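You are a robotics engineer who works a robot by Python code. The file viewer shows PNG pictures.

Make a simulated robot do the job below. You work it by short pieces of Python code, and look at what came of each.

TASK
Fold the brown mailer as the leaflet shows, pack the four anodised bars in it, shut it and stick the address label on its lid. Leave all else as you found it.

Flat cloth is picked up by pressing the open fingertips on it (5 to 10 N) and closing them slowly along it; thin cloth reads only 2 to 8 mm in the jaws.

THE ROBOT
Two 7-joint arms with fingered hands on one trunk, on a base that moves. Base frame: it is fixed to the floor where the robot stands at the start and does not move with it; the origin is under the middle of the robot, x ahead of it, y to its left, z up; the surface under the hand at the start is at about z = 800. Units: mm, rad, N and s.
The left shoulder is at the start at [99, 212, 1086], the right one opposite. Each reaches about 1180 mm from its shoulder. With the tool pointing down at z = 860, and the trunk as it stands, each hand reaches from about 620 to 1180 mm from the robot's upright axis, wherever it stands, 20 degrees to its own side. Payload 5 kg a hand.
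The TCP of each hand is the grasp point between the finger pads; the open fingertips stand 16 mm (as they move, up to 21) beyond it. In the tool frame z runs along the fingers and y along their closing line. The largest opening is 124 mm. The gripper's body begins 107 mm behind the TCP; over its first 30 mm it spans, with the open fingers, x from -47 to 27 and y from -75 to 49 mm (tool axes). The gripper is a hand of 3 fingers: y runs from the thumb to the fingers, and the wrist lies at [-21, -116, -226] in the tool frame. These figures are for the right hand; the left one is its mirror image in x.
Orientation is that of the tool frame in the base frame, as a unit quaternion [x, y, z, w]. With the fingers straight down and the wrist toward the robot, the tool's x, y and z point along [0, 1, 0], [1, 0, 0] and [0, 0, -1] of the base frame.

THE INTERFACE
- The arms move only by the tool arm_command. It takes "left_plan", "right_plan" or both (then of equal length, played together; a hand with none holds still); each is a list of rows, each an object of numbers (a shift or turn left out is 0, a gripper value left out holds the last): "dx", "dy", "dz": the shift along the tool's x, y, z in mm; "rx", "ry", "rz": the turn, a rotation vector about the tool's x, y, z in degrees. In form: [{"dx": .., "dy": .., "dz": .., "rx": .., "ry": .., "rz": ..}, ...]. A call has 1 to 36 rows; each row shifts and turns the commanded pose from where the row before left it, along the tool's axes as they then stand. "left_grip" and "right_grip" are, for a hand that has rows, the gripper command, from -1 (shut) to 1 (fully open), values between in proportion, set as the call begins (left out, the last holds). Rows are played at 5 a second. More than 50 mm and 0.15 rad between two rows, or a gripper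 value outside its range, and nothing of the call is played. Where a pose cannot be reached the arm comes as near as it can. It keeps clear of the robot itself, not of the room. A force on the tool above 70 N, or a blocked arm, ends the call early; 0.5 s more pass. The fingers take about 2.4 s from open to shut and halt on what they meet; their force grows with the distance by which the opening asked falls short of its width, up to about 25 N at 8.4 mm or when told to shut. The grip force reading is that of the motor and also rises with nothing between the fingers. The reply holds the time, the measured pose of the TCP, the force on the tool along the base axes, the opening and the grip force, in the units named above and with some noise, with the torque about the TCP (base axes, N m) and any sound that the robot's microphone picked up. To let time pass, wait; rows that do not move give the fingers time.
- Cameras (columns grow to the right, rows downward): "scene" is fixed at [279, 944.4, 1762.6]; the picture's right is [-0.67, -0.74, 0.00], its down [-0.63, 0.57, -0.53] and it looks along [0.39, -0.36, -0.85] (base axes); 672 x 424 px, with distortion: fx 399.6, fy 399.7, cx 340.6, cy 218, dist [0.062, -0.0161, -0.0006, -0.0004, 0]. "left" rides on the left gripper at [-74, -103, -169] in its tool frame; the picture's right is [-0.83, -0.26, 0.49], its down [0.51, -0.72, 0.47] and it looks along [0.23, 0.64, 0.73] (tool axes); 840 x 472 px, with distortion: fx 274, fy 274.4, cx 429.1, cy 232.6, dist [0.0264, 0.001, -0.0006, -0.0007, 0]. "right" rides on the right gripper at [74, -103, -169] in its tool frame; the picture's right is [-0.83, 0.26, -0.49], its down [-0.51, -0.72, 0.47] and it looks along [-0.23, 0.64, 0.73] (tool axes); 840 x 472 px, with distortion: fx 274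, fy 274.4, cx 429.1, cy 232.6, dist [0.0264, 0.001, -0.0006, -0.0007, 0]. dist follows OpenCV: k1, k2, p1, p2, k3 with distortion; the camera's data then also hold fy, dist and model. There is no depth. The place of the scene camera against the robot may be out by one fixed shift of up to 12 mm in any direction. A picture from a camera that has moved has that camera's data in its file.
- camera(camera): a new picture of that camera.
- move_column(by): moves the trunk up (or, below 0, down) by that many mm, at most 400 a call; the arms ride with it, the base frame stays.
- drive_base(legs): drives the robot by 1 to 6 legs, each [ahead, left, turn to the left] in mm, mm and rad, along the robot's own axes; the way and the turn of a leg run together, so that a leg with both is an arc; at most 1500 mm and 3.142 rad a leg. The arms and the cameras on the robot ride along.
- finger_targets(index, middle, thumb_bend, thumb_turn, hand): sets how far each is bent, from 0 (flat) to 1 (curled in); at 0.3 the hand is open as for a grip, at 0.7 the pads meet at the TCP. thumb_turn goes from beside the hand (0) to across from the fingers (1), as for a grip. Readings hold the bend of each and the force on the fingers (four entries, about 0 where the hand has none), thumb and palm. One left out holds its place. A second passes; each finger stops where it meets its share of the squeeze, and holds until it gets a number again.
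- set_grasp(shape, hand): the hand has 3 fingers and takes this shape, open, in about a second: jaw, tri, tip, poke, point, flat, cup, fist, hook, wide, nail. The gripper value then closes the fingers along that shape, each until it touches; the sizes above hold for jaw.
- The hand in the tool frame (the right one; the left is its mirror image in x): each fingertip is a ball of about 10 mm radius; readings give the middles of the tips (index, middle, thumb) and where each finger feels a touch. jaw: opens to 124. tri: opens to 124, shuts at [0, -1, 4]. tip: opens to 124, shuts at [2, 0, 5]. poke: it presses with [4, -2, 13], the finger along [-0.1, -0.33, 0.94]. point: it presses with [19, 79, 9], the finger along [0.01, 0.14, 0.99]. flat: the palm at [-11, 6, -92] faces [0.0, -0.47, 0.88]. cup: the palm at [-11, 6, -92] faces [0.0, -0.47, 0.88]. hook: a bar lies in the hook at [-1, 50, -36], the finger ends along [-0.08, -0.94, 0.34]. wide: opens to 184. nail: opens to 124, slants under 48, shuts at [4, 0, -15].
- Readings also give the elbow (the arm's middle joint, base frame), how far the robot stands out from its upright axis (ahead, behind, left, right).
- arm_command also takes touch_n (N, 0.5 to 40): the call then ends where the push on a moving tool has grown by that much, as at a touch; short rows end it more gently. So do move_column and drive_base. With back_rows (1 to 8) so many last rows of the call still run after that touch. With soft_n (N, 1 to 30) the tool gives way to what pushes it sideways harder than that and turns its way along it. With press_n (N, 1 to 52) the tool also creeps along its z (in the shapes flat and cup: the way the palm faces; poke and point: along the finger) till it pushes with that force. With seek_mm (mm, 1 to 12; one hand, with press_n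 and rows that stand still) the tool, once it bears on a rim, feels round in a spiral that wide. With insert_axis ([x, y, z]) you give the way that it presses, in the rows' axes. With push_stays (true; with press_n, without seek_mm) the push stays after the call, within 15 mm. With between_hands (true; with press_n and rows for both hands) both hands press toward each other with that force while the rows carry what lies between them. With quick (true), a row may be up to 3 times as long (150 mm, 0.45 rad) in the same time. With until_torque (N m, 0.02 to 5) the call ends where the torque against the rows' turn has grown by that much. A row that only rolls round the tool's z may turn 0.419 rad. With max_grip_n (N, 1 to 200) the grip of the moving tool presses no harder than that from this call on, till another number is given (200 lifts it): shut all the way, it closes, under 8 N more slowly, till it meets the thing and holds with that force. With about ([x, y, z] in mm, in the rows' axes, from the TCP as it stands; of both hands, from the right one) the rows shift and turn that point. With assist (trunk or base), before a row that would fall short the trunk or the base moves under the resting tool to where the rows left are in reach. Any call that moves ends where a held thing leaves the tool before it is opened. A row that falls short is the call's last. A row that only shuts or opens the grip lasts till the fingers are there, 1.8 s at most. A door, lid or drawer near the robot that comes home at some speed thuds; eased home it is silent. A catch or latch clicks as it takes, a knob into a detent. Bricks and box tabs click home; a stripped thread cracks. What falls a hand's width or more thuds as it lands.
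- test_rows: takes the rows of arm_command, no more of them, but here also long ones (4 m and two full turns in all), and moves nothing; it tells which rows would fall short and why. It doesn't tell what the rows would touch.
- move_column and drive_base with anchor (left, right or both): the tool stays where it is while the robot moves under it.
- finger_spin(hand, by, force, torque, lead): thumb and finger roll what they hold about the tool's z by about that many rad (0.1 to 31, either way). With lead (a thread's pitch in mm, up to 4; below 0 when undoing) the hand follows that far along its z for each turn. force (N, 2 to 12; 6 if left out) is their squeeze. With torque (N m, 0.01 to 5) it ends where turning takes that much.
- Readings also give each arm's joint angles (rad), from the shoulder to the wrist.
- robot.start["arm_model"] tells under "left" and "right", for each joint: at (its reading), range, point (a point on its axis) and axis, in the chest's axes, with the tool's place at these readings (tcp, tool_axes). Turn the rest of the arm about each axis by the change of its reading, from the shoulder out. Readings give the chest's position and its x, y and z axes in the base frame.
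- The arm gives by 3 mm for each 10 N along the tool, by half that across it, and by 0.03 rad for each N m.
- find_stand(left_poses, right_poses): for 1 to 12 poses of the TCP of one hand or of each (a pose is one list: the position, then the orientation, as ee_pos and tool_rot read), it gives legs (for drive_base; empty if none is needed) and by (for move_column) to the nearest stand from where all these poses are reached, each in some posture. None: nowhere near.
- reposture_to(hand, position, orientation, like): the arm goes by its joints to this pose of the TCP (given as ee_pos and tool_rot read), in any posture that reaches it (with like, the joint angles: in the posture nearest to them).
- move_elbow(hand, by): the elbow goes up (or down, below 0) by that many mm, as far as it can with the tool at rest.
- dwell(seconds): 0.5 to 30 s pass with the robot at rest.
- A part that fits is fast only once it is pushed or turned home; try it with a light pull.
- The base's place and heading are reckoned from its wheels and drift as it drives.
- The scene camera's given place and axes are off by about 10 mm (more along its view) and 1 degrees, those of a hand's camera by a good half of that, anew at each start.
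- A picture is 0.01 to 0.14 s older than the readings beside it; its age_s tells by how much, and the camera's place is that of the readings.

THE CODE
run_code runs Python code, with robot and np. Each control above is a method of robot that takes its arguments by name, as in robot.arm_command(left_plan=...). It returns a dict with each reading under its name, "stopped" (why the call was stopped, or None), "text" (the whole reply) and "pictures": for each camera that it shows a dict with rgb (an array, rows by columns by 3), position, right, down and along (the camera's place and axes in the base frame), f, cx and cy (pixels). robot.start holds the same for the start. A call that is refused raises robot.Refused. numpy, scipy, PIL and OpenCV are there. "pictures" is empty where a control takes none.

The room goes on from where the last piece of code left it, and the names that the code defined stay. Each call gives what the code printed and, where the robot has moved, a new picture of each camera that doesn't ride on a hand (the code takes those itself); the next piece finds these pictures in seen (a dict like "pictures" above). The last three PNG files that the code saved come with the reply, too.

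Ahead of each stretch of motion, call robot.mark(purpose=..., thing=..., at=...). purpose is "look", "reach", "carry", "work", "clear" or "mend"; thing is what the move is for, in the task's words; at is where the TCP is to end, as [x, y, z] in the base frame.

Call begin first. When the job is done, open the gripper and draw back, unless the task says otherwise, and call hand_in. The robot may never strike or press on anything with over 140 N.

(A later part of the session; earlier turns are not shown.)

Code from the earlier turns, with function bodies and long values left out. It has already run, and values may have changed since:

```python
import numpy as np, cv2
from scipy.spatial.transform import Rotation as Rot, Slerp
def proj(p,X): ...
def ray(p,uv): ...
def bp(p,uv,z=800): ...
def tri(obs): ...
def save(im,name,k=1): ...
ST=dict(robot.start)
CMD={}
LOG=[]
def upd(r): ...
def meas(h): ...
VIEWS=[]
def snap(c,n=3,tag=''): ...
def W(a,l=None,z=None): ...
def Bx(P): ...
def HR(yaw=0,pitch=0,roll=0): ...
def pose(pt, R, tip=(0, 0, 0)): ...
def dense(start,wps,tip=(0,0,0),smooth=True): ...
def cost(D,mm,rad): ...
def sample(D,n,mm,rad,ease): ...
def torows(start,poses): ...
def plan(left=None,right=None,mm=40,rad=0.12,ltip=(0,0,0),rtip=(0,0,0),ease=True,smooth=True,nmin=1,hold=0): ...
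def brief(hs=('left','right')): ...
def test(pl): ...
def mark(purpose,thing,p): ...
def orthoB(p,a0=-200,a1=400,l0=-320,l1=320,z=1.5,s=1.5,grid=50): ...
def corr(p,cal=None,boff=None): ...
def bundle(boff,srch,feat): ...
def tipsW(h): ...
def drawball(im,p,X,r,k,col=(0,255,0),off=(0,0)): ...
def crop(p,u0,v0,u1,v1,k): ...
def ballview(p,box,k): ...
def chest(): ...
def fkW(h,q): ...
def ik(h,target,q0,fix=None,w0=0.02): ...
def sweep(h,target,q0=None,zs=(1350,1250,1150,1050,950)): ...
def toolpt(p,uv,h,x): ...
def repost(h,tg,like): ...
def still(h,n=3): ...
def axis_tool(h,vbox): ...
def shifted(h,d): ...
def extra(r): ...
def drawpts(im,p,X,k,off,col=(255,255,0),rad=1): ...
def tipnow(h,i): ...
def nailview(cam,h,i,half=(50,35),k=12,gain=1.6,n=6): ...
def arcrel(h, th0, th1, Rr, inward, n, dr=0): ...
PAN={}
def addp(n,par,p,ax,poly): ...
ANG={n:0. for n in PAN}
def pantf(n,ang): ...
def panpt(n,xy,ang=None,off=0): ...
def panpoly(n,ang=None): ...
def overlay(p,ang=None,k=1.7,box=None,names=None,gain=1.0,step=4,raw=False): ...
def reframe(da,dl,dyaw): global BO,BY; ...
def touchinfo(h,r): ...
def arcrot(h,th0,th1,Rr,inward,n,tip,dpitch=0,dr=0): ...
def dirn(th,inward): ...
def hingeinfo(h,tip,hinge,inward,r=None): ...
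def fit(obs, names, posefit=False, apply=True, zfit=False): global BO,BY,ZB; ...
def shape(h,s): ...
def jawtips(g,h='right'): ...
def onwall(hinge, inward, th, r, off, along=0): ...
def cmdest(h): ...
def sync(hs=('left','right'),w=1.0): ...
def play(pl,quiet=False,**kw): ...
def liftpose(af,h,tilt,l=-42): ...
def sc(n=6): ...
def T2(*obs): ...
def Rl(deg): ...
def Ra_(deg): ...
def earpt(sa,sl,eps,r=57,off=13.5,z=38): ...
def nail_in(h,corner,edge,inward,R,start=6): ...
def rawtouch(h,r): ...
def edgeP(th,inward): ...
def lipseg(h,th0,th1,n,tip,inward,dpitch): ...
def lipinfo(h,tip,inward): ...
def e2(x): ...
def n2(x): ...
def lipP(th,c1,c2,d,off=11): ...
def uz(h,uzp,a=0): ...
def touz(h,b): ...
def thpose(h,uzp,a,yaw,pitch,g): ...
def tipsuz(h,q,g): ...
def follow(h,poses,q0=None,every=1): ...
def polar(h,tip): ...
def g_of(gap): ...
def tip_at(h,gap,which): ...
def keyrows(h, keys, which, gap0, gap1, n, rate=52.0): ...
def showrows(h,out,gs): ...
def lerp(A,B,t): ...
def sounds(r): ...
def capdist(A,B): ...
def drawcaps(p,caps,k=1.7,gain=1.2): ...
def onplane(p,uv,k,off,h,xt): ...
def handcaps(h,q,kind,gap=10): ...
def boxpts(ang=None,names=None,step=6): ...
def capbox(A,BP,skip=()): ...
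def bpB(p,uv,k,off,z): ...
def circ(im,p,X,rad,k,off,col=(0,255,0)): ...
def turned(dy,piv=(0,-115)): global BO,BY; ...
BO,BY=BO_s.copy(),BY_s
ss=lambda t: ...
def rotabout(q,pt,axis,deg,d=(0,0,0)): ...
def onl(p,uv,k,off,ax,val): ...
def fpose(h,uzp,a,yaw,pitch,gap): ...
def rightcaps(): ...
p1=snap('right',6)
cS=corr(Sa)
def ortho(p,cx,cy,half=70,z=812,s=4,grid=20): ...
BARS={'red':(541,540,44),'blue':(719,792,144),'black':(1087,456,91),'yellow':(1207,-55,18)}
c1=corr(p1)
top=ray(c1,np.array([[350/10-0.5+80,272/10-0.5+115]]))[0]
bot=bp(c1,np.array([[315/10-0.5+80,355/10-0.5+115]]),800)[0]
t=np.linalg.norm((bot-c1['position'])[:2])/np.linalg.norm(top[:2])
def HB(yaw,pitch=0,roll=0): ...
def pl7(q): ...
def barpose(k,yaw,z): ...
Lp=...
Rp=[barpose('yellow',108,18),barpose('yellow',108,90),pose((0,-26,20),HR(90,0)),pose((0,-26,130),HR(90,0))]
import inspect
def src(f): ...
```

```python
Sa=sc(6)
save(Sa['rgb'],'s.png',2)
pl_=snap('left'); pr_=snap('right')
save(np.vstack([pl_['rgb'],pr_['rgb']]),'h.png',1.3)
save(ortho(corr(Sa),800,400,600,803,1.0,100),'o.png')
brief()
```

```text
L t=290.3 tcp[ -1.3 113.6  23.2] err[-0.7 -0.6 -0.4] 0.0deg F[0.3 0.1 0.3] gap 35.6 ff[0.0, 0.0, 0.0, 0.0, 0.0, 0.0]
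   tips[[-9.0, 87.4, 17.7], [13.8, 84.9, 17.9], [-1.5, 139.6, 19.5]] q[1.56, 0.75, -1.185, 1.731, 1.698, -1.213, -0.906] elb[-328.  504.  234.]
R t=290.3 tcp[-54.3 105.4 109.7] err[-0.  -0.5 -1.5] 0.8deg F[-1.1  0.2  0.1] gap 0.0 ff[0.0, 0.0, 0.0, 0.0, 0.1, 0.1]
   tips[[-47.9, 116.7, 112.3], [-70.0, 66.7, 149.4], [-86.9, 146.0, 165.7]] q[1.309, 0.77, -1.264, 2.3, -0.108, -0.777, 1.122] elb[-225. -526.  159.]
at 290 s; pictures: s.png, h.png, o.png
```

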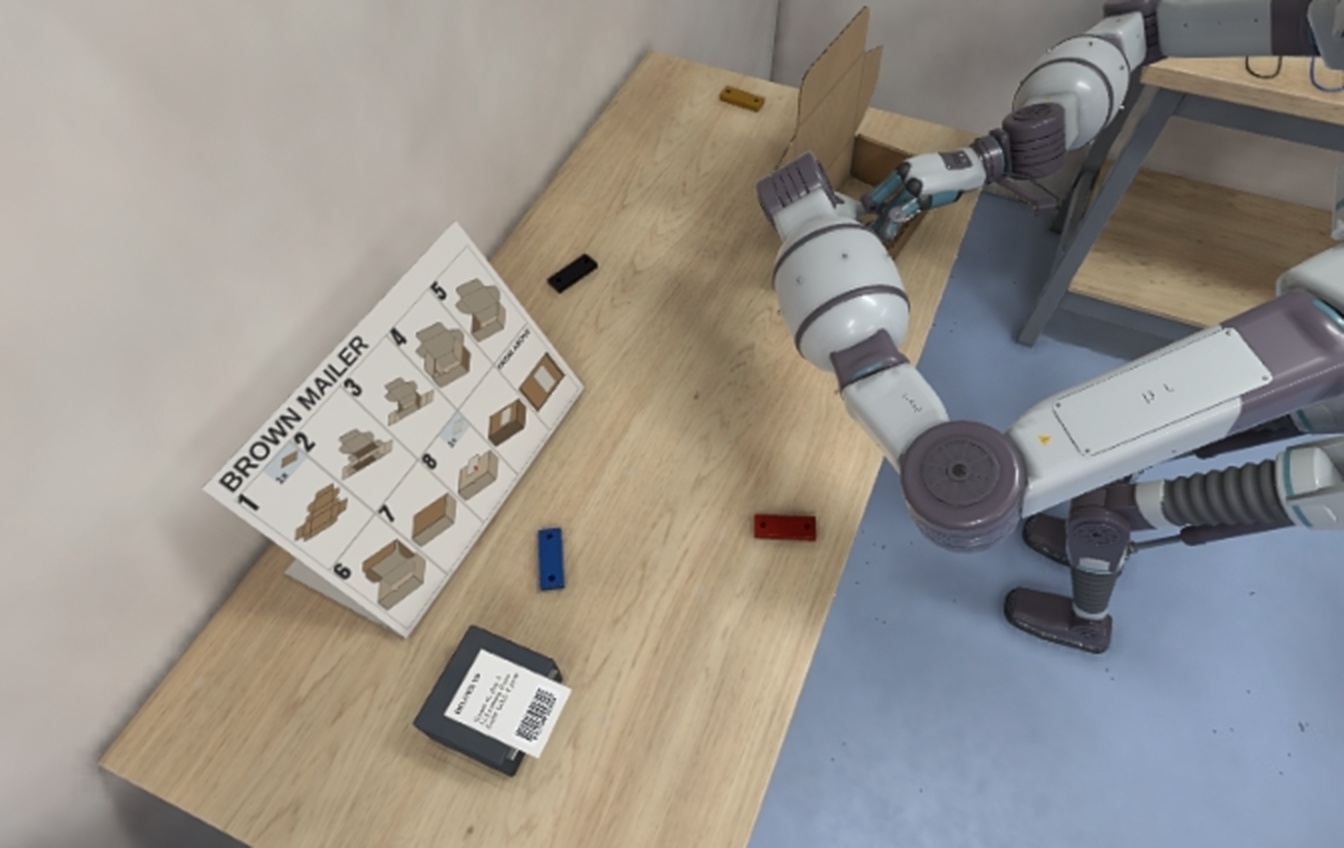

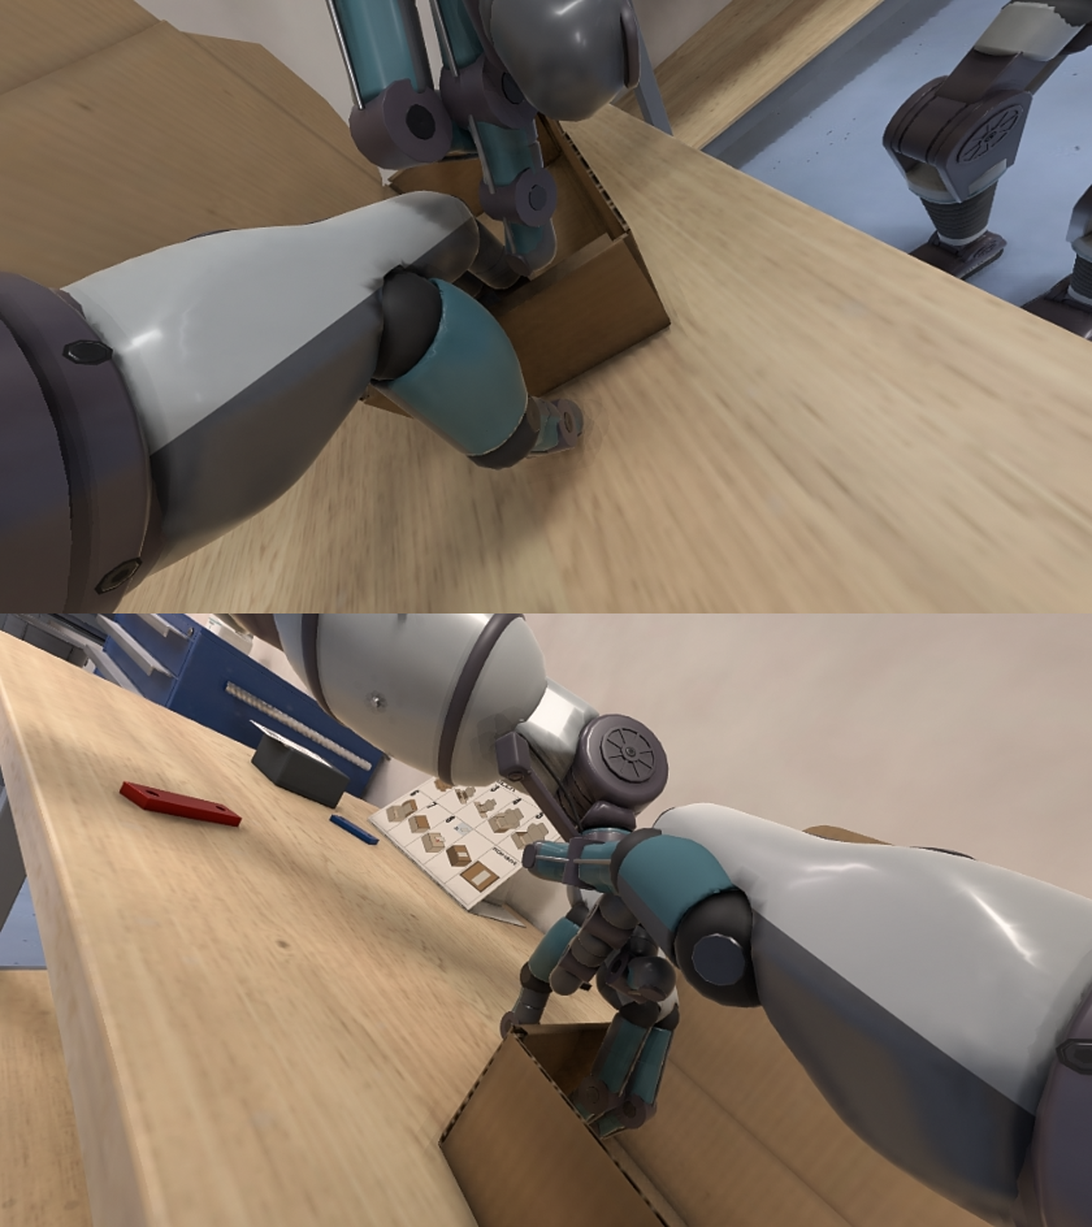

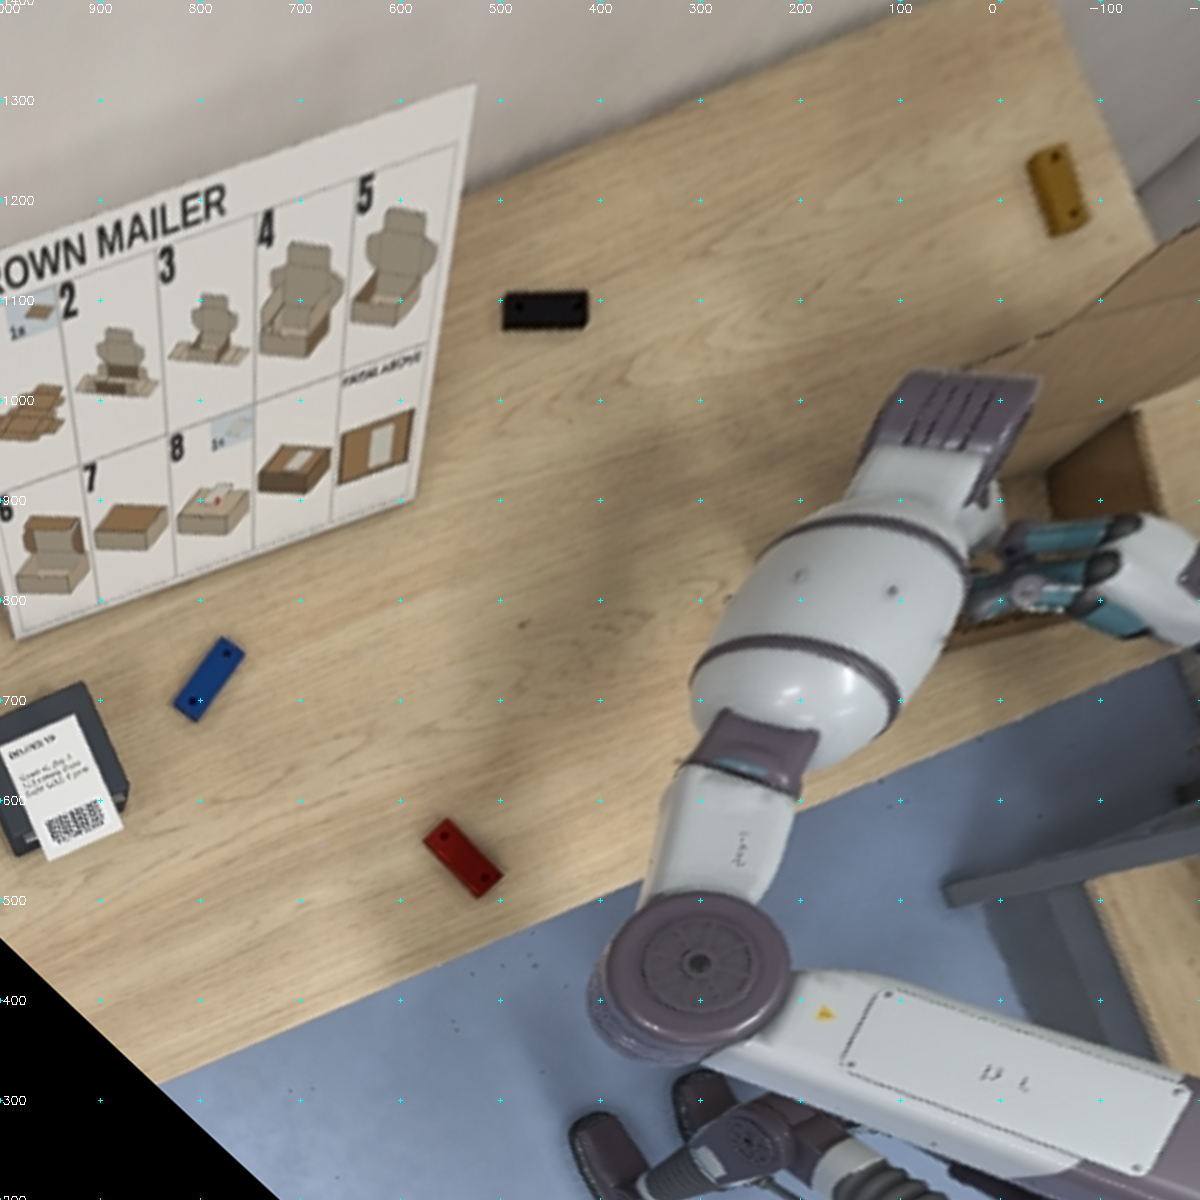

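```python
print({k:v for k,v in ST.items() if 'stand' in k or 'out' in k or 'chest' in k or 'column' in k})
print(LOG[-1][:1800])
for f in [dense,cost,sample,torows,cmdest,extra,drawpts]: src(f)
rw=[pose((-85,20,150),HR(58,38)),pose((-50,-190,175),HR(80,20))]
pr=plan(right=rw)
follow('right',pr['right'],every=2)
cp=rw[-1][0]+rw[-1][1]@np.array([74,-103,-169.]); print('cam',Bx(cp))
lw=[pose((-2,113.6,115),HR(-90,0)),pose((-60,260,160),HR(-80,0)),barpose('red',-46,95)]
pll=plan(left=lw); follow('left',pll['left'],every=3)
```

```text
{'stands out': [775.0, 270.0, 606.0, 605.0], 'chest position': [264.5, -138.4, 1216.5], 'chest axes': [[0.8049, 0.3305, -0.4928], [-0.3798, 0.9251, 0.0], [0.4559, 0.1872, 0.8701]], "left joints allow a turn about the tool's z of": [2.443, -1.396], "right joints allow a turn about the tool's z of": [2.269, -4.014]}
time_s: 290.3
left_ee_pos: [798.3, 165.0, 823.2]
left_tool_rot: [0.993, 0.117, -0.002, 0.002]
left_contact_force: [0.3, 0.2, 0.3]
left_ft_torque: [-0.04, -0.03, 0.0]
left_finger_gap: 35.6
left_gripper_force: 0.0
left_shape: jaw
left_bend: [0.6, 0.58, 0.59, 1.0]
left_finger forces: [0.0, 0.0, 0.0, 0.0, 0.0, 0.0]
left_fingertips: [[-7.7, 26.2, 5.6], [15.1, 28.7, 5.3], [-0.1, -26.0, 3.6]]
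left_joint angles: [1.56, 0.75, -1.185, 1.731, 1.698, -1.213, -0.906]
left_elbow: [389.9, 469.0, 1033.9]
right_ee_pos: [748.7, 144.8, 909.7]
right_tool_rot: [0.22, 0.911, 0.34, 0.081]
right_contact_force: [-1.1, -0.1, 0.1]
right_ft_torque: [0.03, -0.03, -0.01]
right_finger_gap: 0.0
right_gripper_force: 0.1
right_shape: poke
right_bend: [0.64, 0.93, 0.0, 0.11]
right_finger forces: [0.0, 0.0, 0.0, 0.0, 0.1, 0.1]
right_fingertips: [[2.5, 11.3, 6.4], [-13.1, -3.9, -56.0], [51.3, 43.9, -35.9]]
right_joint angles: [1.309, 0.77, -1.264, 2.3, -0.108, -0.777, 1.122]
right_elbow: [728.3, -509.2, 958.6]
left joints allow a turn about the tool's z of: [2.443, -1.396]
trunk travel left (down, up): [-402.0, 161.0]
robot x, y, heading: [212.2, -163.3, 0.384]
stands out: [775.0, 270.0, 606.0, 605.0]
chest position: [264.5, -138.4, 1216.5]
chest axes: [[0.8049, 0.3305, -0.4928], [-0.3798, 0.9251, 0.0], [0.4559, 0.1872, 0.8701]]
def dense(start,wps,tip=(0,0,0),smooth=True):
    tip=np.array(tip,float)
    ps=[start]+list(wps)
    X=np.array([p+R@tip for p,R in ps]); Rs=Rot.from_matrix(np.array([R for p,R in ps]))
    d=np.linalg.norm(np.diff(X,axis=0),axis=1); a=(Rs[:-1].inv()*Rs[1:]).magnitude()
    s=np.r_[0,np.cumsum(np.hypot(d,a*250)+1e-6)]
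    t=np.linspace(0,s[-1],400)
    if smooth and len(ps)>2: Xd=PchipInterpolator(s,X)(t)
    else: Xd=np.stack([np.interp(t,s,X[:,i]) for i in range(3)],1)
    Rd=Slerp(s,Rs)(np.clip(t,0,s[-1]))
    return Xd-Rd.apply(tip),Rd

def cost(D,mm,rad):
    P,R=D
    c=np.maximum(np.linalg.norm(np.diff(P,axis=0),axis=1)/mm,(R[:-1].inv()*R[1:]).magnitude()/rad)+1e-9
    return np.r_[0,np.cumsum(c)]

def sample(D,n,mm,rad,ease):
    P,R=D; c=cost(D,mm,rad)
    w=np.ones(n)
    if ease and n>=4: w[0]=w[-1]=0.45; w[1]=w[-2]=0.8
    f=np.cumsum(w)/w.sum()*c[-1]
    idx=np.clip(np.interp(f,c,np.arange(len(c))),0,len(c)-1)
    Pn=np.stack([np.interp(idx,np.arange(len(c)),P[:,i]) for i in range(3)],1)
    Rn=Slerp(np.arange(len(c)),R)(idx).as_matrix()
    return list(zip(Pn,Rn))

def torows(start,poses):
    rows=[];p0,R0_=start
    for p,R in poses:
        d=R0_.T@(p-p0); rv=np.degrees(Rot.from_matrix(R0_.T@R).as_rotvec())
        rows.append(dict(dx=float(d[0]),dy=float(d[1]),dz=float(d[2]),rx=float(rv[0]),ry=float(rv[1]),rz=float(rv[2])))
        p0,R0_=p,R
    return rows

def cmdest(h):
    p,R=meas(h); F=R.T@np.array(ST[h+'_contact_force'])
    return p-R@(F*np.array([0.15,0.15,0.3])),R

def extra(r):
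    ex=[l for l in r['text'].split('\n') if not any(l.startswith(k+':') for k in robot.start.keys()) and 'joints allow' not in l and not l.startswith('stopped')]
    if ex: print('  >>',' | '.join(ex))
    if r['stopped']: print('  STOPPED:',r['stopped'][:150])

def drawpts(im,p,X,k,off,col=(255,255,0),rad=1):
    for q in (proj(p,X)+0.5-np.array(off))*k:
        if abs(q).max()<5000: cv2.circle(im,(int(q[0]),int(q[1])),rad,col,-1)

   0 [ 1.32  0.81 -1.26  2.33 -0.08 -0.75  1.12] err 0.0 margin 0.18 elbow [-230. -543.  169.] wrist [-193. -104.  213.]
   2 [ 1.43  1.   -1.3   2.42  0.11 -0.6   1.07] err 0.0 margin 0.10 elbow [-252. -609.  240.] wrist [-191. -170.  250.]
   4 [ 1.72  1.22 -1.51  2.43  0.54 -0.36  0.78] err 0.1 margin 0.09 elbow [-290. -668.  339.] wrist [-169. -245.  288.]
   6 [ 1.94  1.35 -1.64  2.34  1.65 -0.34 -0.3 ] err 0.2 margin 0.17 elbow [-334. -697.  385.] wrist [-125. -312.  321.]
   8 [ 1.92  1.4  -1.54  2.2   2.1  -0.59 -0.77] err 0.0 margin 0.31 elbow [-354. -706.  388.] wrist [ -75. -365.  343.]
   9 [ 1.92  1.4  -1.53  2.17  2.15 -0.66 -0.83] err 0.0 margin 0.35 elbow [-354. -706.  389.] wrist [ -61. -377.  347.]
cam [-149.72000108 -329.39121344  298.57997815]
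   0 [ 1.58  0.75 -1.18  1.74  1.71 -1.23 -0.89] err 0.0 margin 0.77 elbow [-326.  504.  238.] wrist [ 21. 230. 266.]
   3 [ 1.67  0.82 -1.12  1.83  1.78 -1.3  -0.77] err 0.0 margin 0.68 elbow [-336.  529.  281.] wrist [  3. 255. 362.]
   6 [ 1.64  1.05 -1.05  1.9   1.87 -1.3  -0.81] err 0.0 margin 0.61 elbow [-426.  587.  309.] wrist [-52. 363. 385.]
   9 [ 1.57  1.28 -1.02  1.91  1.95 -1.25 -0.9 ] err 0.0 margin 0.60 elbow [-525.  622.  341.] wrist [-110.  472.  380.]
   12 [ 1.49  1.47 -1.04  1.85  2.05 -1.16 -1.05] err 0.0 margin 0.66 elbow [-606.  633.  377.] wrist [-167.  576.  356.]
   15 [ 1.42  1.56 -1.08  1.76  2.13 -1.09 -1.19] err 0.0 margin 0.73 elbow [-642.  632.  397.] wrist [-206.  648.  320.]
at 290 s; pictures: none, as the robot has not moved
```

```python
print(len(VIEWS))
tg=np.array([645,-714,1000.])
c=[]
for i,p in enumerate(VIEWS):
    d=tg-p['position']; 
    if d@p['along']>0:
        uv=proj(p,tg[None])[0]
        if 30<uv[0]<810 and 30<uv[1]<440: c.append((i,p['cam'],uv.round().tolist()))
print(c)
ims=[]
for i,_,uv in c[::max(1,len(c)//4)][:4]:
    im=VIEWS[i]['rgb'].copy(); drawpts(im,VIEWS[i],np.array([[645,-714,z] for z in range(850,1250,50)],float),1,(0,0),(255,0,0),2); ims.append(im)
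if ims:
    while len(ims)<4: ims.append(ims[-1]*0)
    save(np.vstack([np.hstack(ims[:2]),np.hstack(ims[2:4])]),'b.png')
p0=robot.start['pictures']['scene']; save(crop(p0,480,0,672,200,5),'c.png')
```

```text
154
[(55, 'left', [592.0, 63.0]), (57, 'left', [584.0, 52.0]), (59, 'left', [532.0, 97.0]), (61, 'left', [573.0, 63.0]), (129, 'left', [606.0, 119.0]), (130, 'left', [599.0, 108.0]), (131, 'left', [605.0, 102.0]), (132, 'left', [605.0, 102.0])]
at 290 s; pictures: b.png, c.png
```

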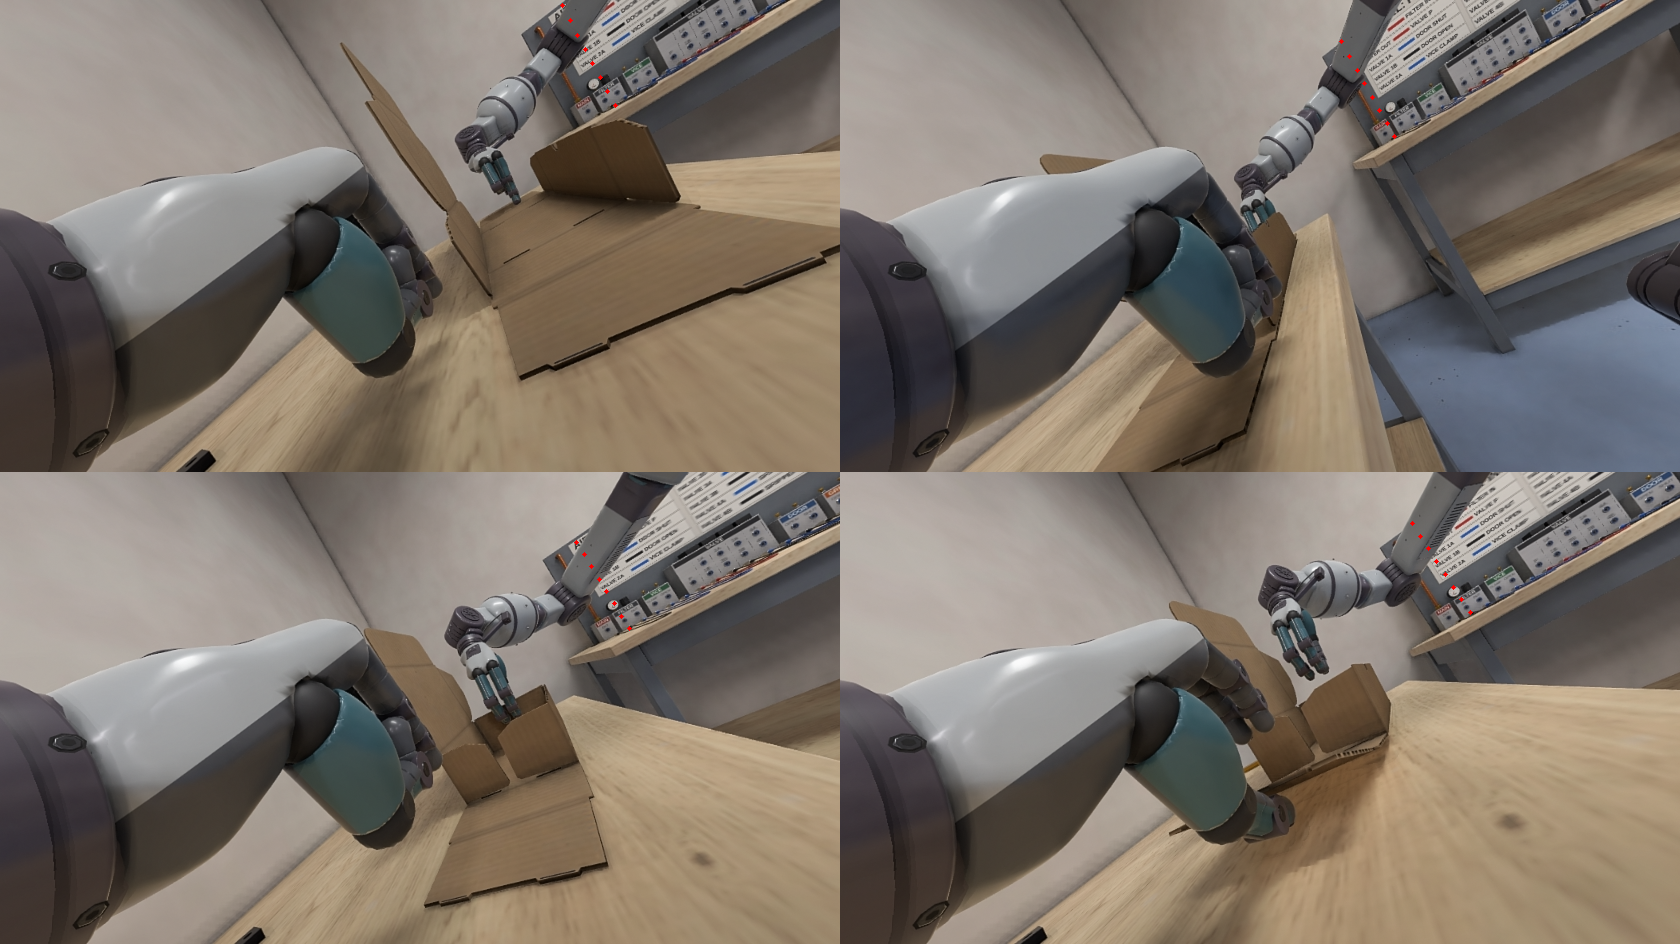

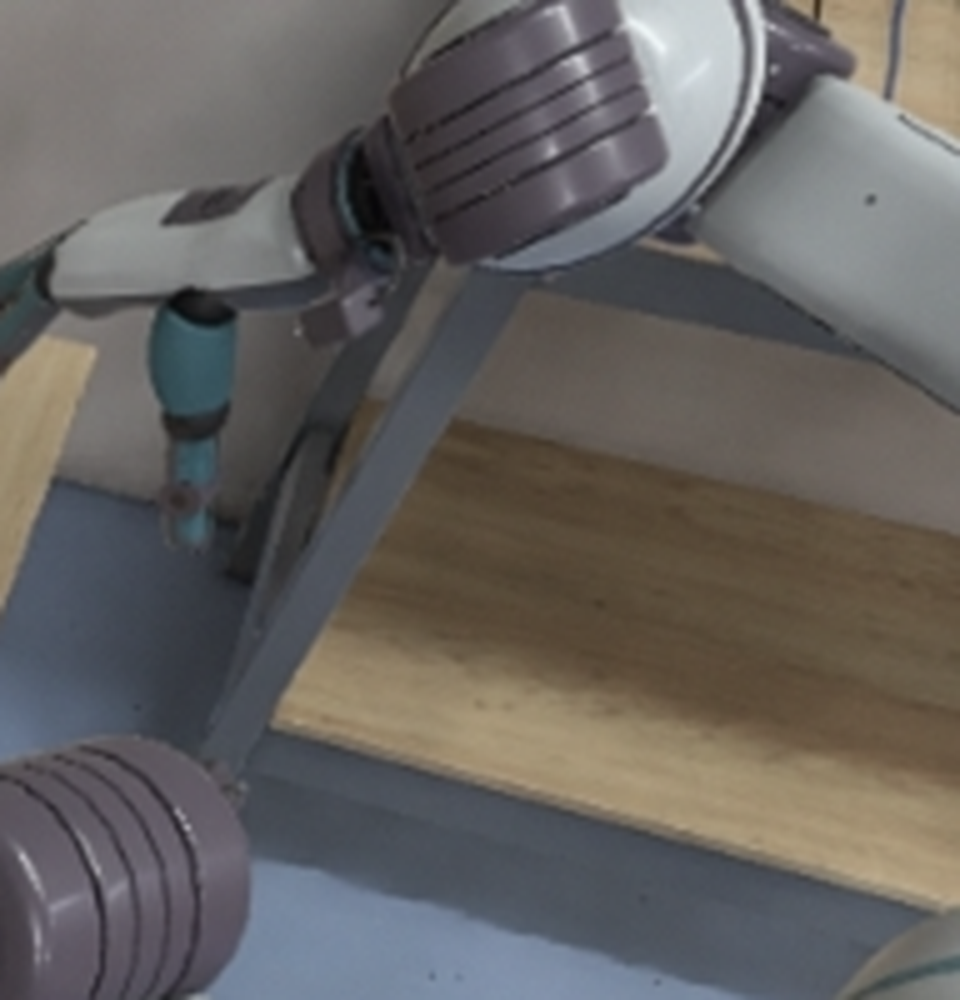

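```python
idx=[x[0] for x in c[::max(1,len(c)//4)][:4]]; print(idx,[ (VIEWS[i]['position'].round(),VIEWS[i]['base']) for i in idx])
ims=[crop(VIEWS[i],480,0,780,200,2.8) for i in idx]
save(np.vstack([np.hstack(ims[:2]),np.hstack(ims[2:4])]),'b.png')
```

```text
[55, 59, 129, 131] [(array([680., 448., 899.]), [212.2, -163.3, 0.384]), (array([483., 349., 899.]), [212.2, -163.3, 0.384]), (array([610., 486., 932.]), [212.2, -163.3, 0.384]), (array([614., 437., 877.]), [212.2, -163.3, 0.384])]
at 290 s; pictures: b.png
```

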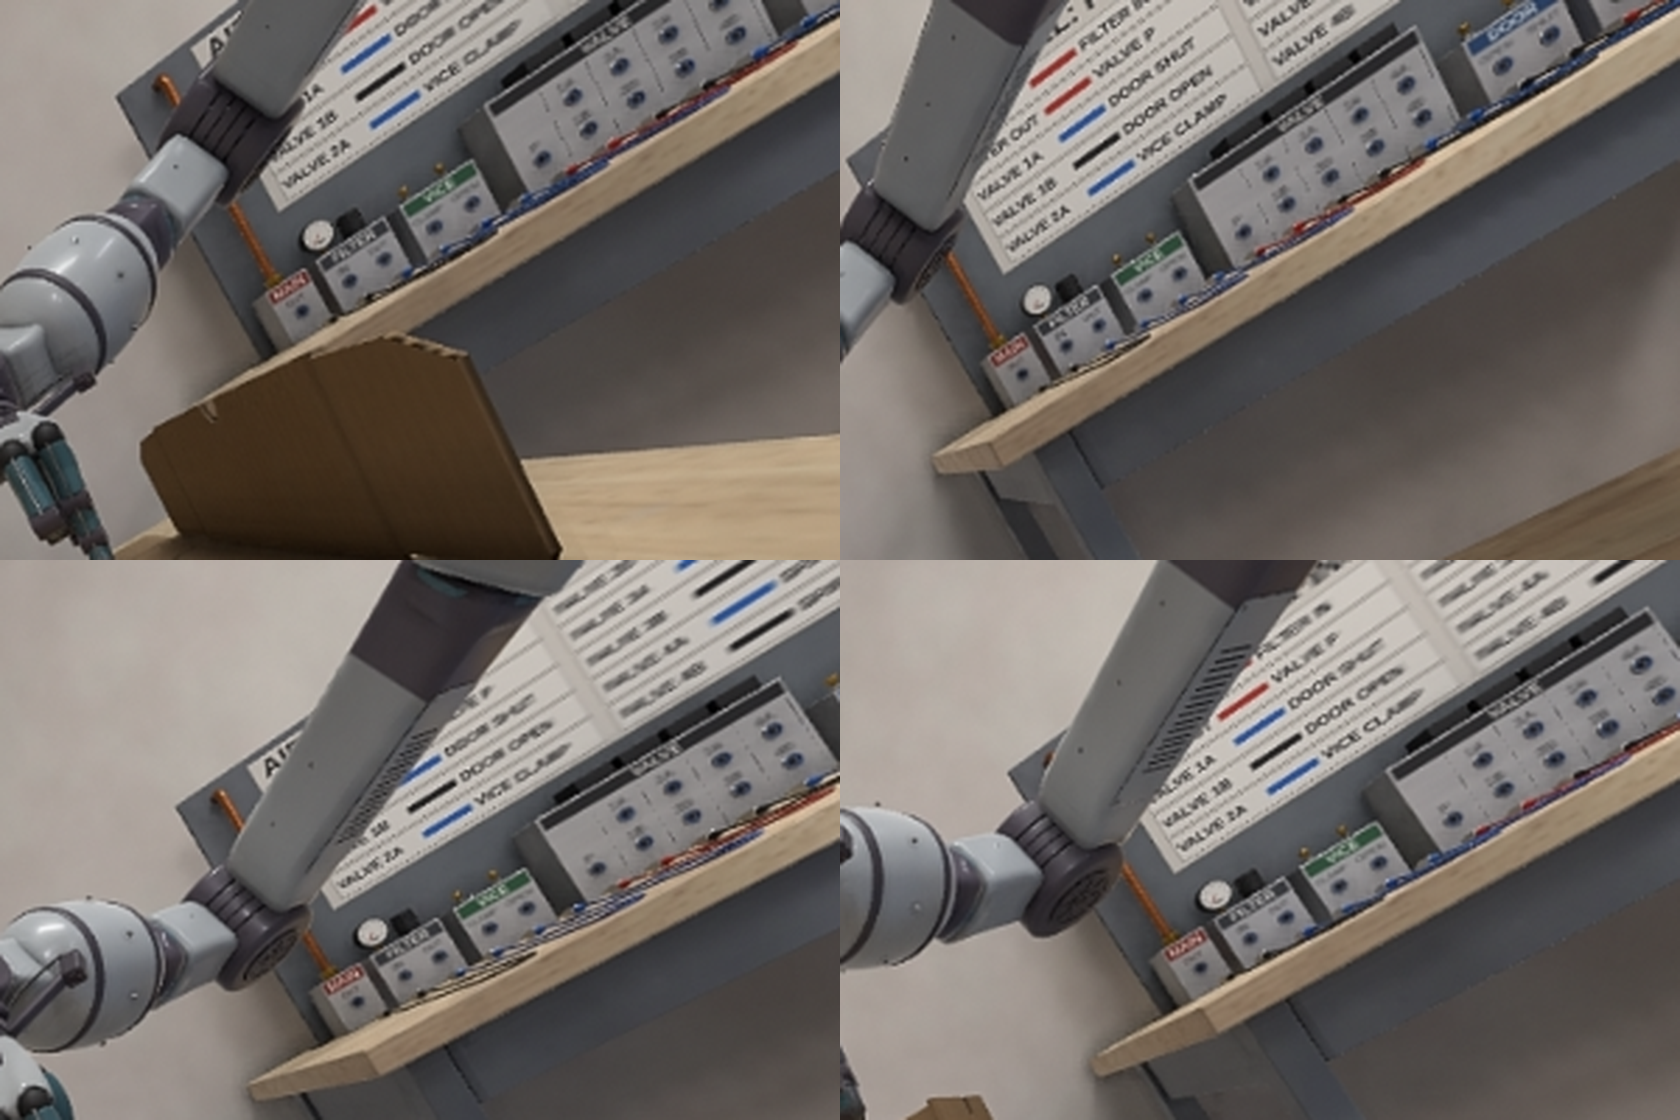

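```python
def TT(obs):
    X,res=tri([(corr(VIEWS[i]),np.array(uv)/2.8-0.5+np.array([480,0])) for i,uv in obs]); return X.round(),np.round(res,1).tolist()
print('gauge',TT([(55,(317,237)),(59,(1037-840,300)),(129,(371,933-560)),(131,(1215-840,895-560))]))
print('valve P',TT([(55,(543,160)),(59,(1243-840,232)),(129,(597,868-560)),(131,(1453-840,838-560))]))
print('panel top corner',TT([(55,(117,98)),(59,(848-840,160)),(129,(177,806-560)),(131,(1008-840,775-560))]))
print('bench corner',TT([(59,(992-840,440)),(129,(367,1052-560)),(131,(1205-840,1007-560))]))
```

```text
gauge (array([  669., -1109.,   976.]), [[0.7, 0.6], [-0.3, -0.6], [-0.0, -0.4], [-0.4, 0.4]])
valve P (array([  414., -1195.,   884.]), [[-0.0, 2.7], [0.1, 0.7], [-0.2, 1.5], [-0.2, -4.9]])
panel top corner (array([  813., -1128.,  1351.]), [[0.5, 1.0], [-0.3, -0.5], [-0.4, 0.0], [0.2, -0.4]])
bench corner (array([ 709., -600.,  845.]), [[-0.1, 0.1], [0.2, -0.4], [-0.1, 0.4]])
at 290 s; pictures: none, as the robot has not moved
```

```python
def merge(pl_l,pl_r,dl=0,dr=0):
    L=[CMD['left']]*dl+list(pl_l['left']); R=[CMD['right']]*dr+list(pl_r['right']); n=max(len(L),len(R))
    return {'left':L+[L[-1]]*(n-len(L)),'right':R+[R[-1]]*(n-len(R))}
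rw=[pose((-80,20,152),HR(58,38)),pose((-10,-285,225),HR(88,12))]
pr=plan(right=rw,mm=38)
lw=[pose((-2,113.6,112),HR(-90,0)),pose((-50,250,150),HR(-82,0)),barpose('red',-46,85)]
pll=plan(left=lw,mm=40)
P=merge(pll,pr,dl=3)
print(len(P['left']))
BP=boxpts()
for i in range(len(P['left'])):
    A=handcaps('left',P['left'][i],'jaw',45); B=handcaps('right',P['right'][i],'poke')+[(P['right'][i][0]+P['right'][i][1]@np.array([20,-10,-90.]),P['right'][i][0]+P['right'][i][1]@np.array([51,44,-36.]),13)]
    if i<14: print(i,Bx(P['left'][i][0]).round(),capbox(A,BP),capbox(B,BP),capdist(A,B))
follow('right',pr['right'],every=3)
test(P)
```

```text
19
0 [ -1. 114.  24.] (16.7, (13, 'sideL')) (24.5, (7, 'brL')) (27.9, (0, 7))
1 [ -1. 114.  24.] (16.7, (13, 'sideL')) (37.5, (7, 'front')) (36.5, (0, 7))
2 [ -1. 114.  24.] (16.7, (13, 'sideL')) (51.1, (7, 'front')) (60.4, (0, 7))
3 [ -1. 114.  41.] (16.7, (13, 'sideL')) (63.8, (7, 'front')) (87.1, (0, 7))
4 [ -1. 114.  72.] (16.4, (13, 'sideL')) (75.4, (7, 'front')) (114.2, (6, 7))
5 [ -2. 114. 111.] (25.9, (11, 'brL')) (86.3, (7, 'front')) (136.0, (6, 7))
6 [-12. 142. 132.] (33.9, (11, 'brL')) (96.0, (7, 'brR')) (179.4, (6, 13))
7 [-24. 177. 142.] (50.3, (8, 'brL')) (106.8, (7, 'sideR')) (232.4, (9, 13))
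8 [-37. 214. 148.] (76.5, (8, 'brL')) (125.2, (7, 'brR')) (289.5, (9, 13))
9 [-50. 250. 150.] (98.5, (9, 'dfL')) (123.9, (8, 'dfR')) (352.3, (9, 13))
10 [-64. 286. 149.] (118.2, (9, 'dfL')) (120.3, (8, 'dfR')) (418.9, (9, 13))
11 [-77. 323. 148.] (145.4, (9, 'dfL')) (121.8, (8, 'dfR')) (480.9, (9, 13))
12 [-91. 359. 144.] (177.0, (9, 'dfL')) (124.4, (8, 'dfR')) (532.8, (9, 13))
13 [-105.  394.  138.] (210.9, (9, 'dfL')) (124.4, (8, 'dfR')) (570.7, (9, 13))
   0 [ 1.32  0.81 -1.26  2.33 -0.08 -0.75  1.12] err 0.0 margin 0.18 elbow [-230. -544.  170.] wrist [-192. -104.  212.]
   3 [ 1.55  1.12 -1.36  2.43  0.29 -0.49  0.98] err 0.0 margin 0.08 elbow [-268. -641.  290.] wrist [-179. -208.  273.]
   6 [ 1.96  1.36 -1.61  2.37  1.55 -0.36 -0.16] err 0.2 margin 0.14 elbow [-336. -698.  389.] wrist [-134. -307.  342.]
   9 [ 1.98  1.43 -1.49  2.16  2.16 -0.77 -0.81] err 0.0 margin 0.35 elbow [-367. -712.  399.] wrist [ -60. -392.  395.]
   12 [ 2.01  1.4  -1.46  1.95  2.26 -1.07 -1.  ] err 0.0 margin 0.56 elbow [-352. -706.  402.] wrist [   6. -446.  421.]
test: every row is in reach
left fingertips at the last pose, as now bent (base frame): [[552.0, 515.0, 881.0], [570.0, 530.0, 881.0], [522.0, 558.0, 883.0]]
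right fingertips at the last pose, as now bent (base frame): [[880.0, -214.0, 1020.0], [902.0, -237.0, 1079.0], [829.0, -200.0, 1070.0]]
at 290 s; pictures: scene
```

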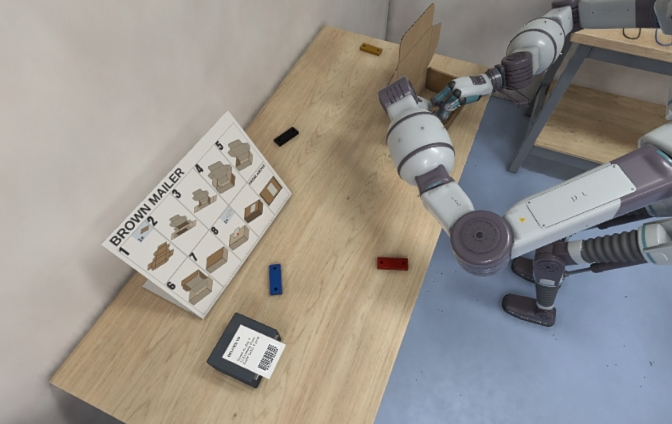

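```python
mark('reach','red anodised bar',P['left'][-1][0])
r=play(P,left_grip=g_of(58))
pl_=snap('left'); pr_=snap('right'); Sa=sc(6)
save(np.vstack([pl_['rgb'],overlay(pr_,k=1)]),'h.png',1.4)
save(overlay(Sa,k=6,box=(340,0,500,200),step=6),'s.png')
```

```text
L t=294.9 tcp[-165.   538.6   87.3] err[0.1 0.7 2.3] 0.2deg F[-0.8 -0.  -0.3] gap 57.3 ff[0.1, 0.0, 0.1, 0.0, 0.0, 0.0]
   tips[[-152.3, 501.5, 81.9], [-133.0, 513.0, 81.7], [-183.6, 572.8, 84.4]] q[1.323, 1.557, -1.0, 1.756, 2.128, -1.079, -1.201] elb[-643.  633.  395.]
R t=294.9 tcp[  -6.7 -285.6  225.2] err[ 3.3 -0.6  0.2] 0.8deg F[0.6 0.4 0.2] gap 0.0 ff[0.0, 0.0, 0.0, 0.1, 0.0, 0.1]
   tips[[-9.7, -271.7, 220.9], [6.5, -301.1, 279.1], [-56.0, -246.5, 270.0]] q[2.0, 1.386, -1.443, 1.936, 2.258, -1.084, -0.991] elb[-346. -705.  402.]
at 295 s; pictures: scene, h.png, s.png
```

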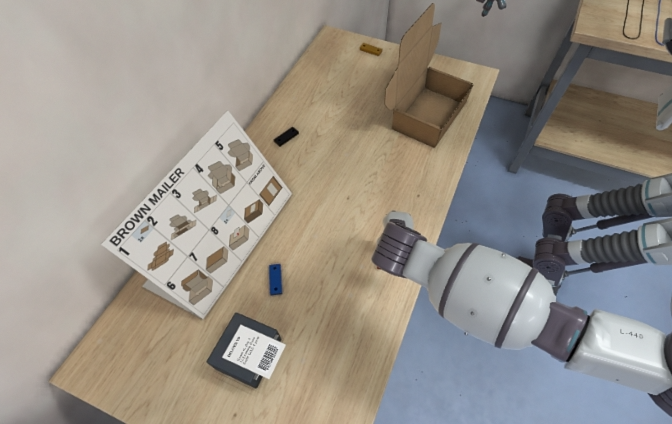

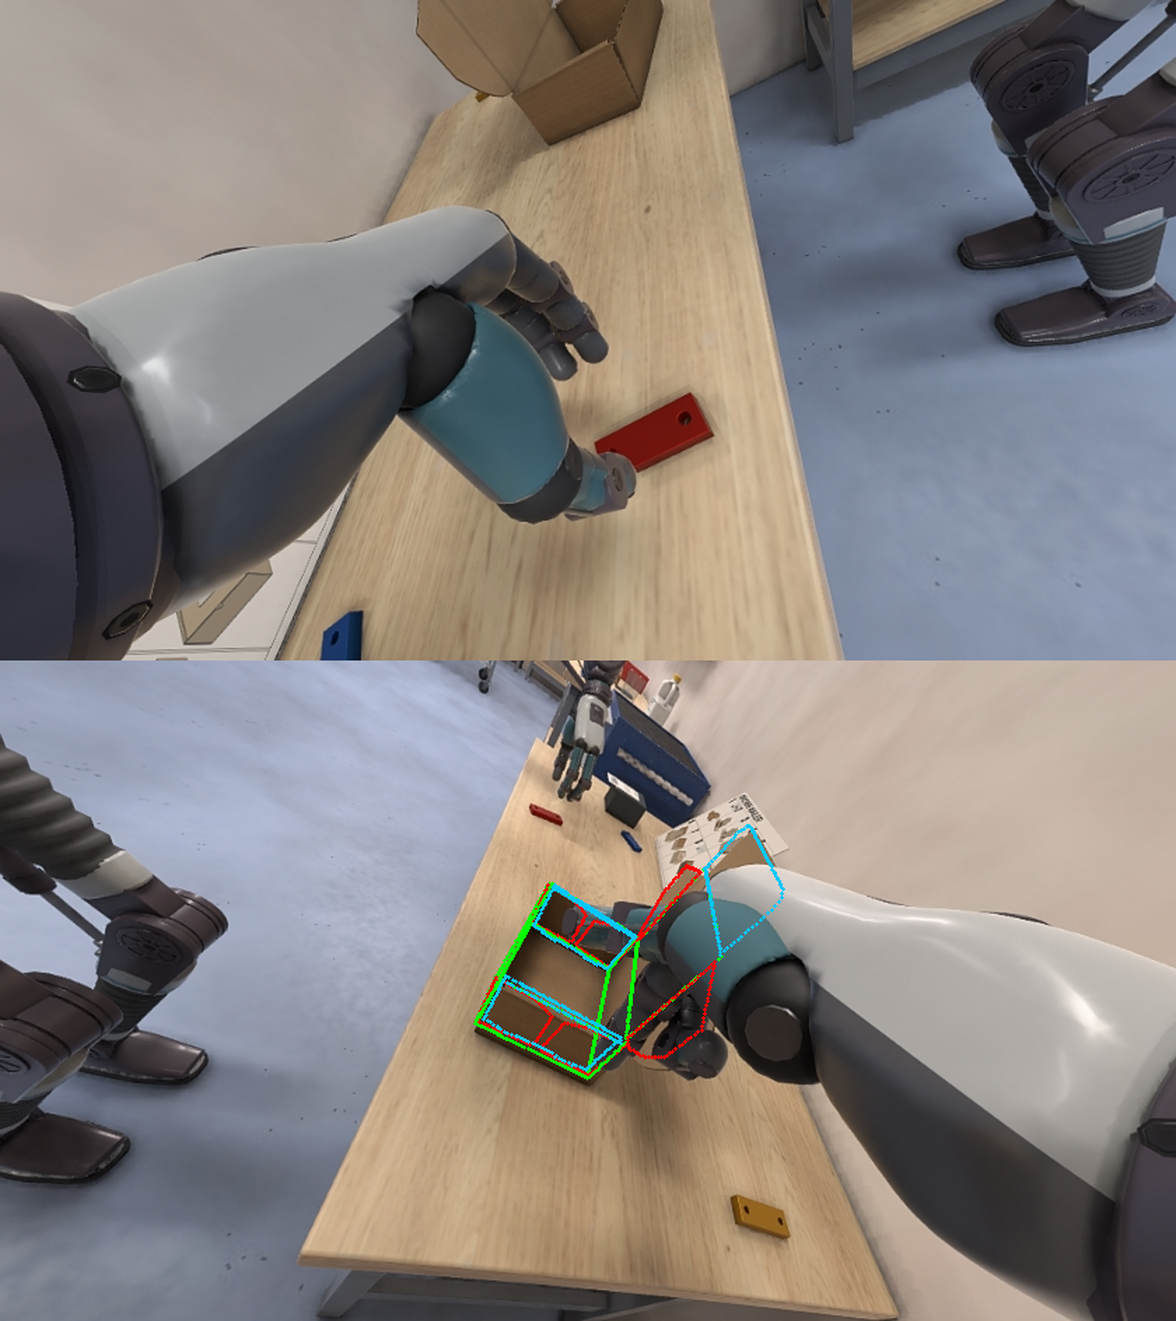

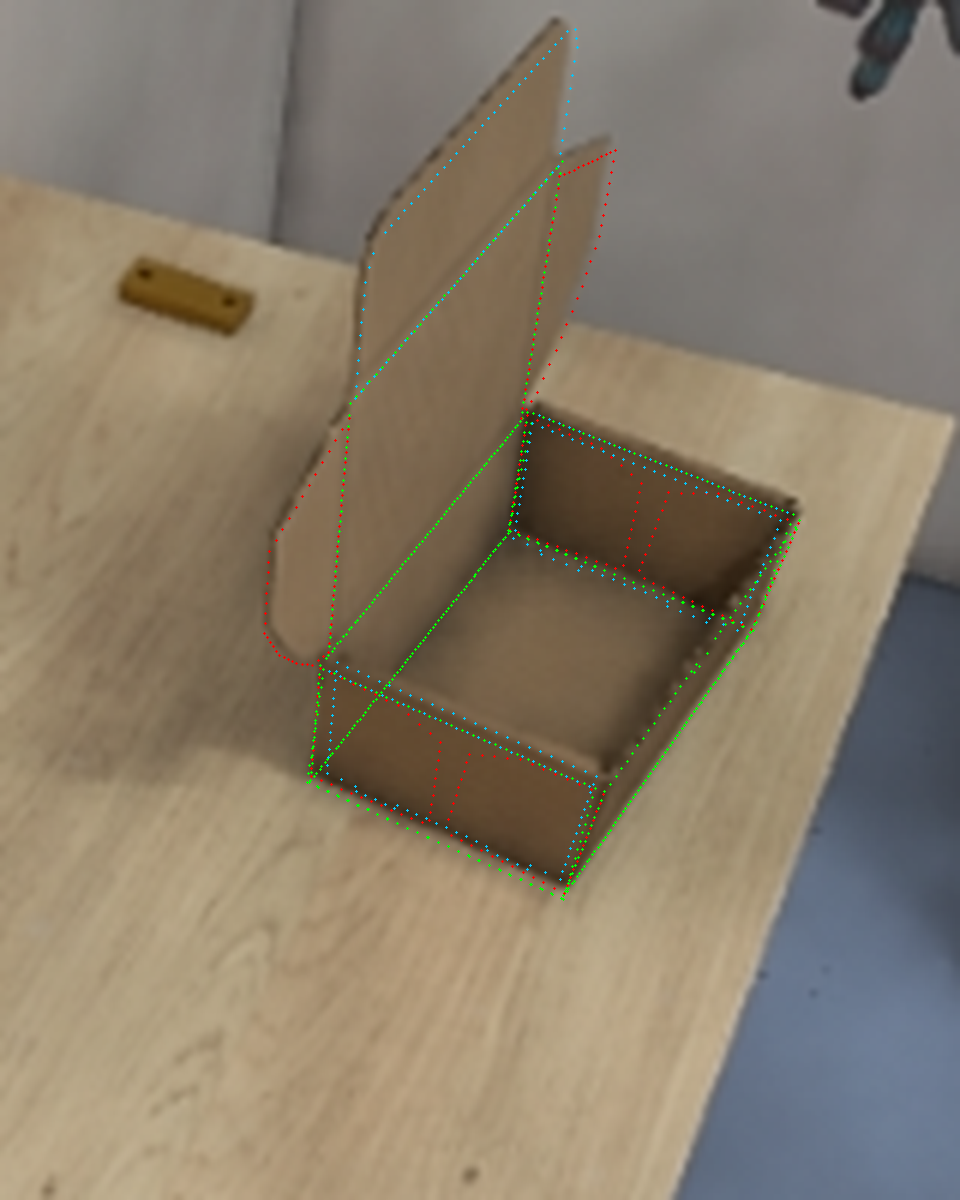

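```python
mark('reach','yellow anodised bar',CMD['right'][0])
shape('right','jaw')
pr_=snap('right',5)
a=np.clip(crop(pr_,320,130,480,320,6)*1.5,0,255).astype(np.uint8); b=overlay(pr_,k=6,box=(320,130,480,320),gain=1.5,step=8)
save(np.hstack([a,b]),'r.png')
def barview(p,k,z=813,half=65,s=5):
    x,y,ang=BARS[k]; im=ortho(corr(p),x,y,half,z,s,20)
    d=np.array([np.cos(np.radians(ang)),np.sin(np.radians(ang))]); n=np.array([-d[1],d[0]])
    pts=[np.array([x,y])+d*i*41+n*j*15.5 for i,j in[(1,1),(1,-1),(-1,-1),(-1,1)]]
    q=np.array([[(y+half-P_[1])*s,(x+half-P_[0])*s] for P_ in pts]).round().astype(np.int32)
    im=np.clip(im*1.3,0,255).astype(np.uint8); cv2.polylines(im,[q],True,(0,255,0),1); return im
save(np.hstack([barview(pl_,'red'),barview(pr_,'yellow',811)]),'b.png')
```

```text
shape right jaw [[0.7, 63.3, 5.1], [-16.0, 69.0, 4.4], [31.6, 56.7, -43.8]] [0.34, 0.32, 0.89, 0.0]
at 296 s; pictures: scene, r.png, b.png
```

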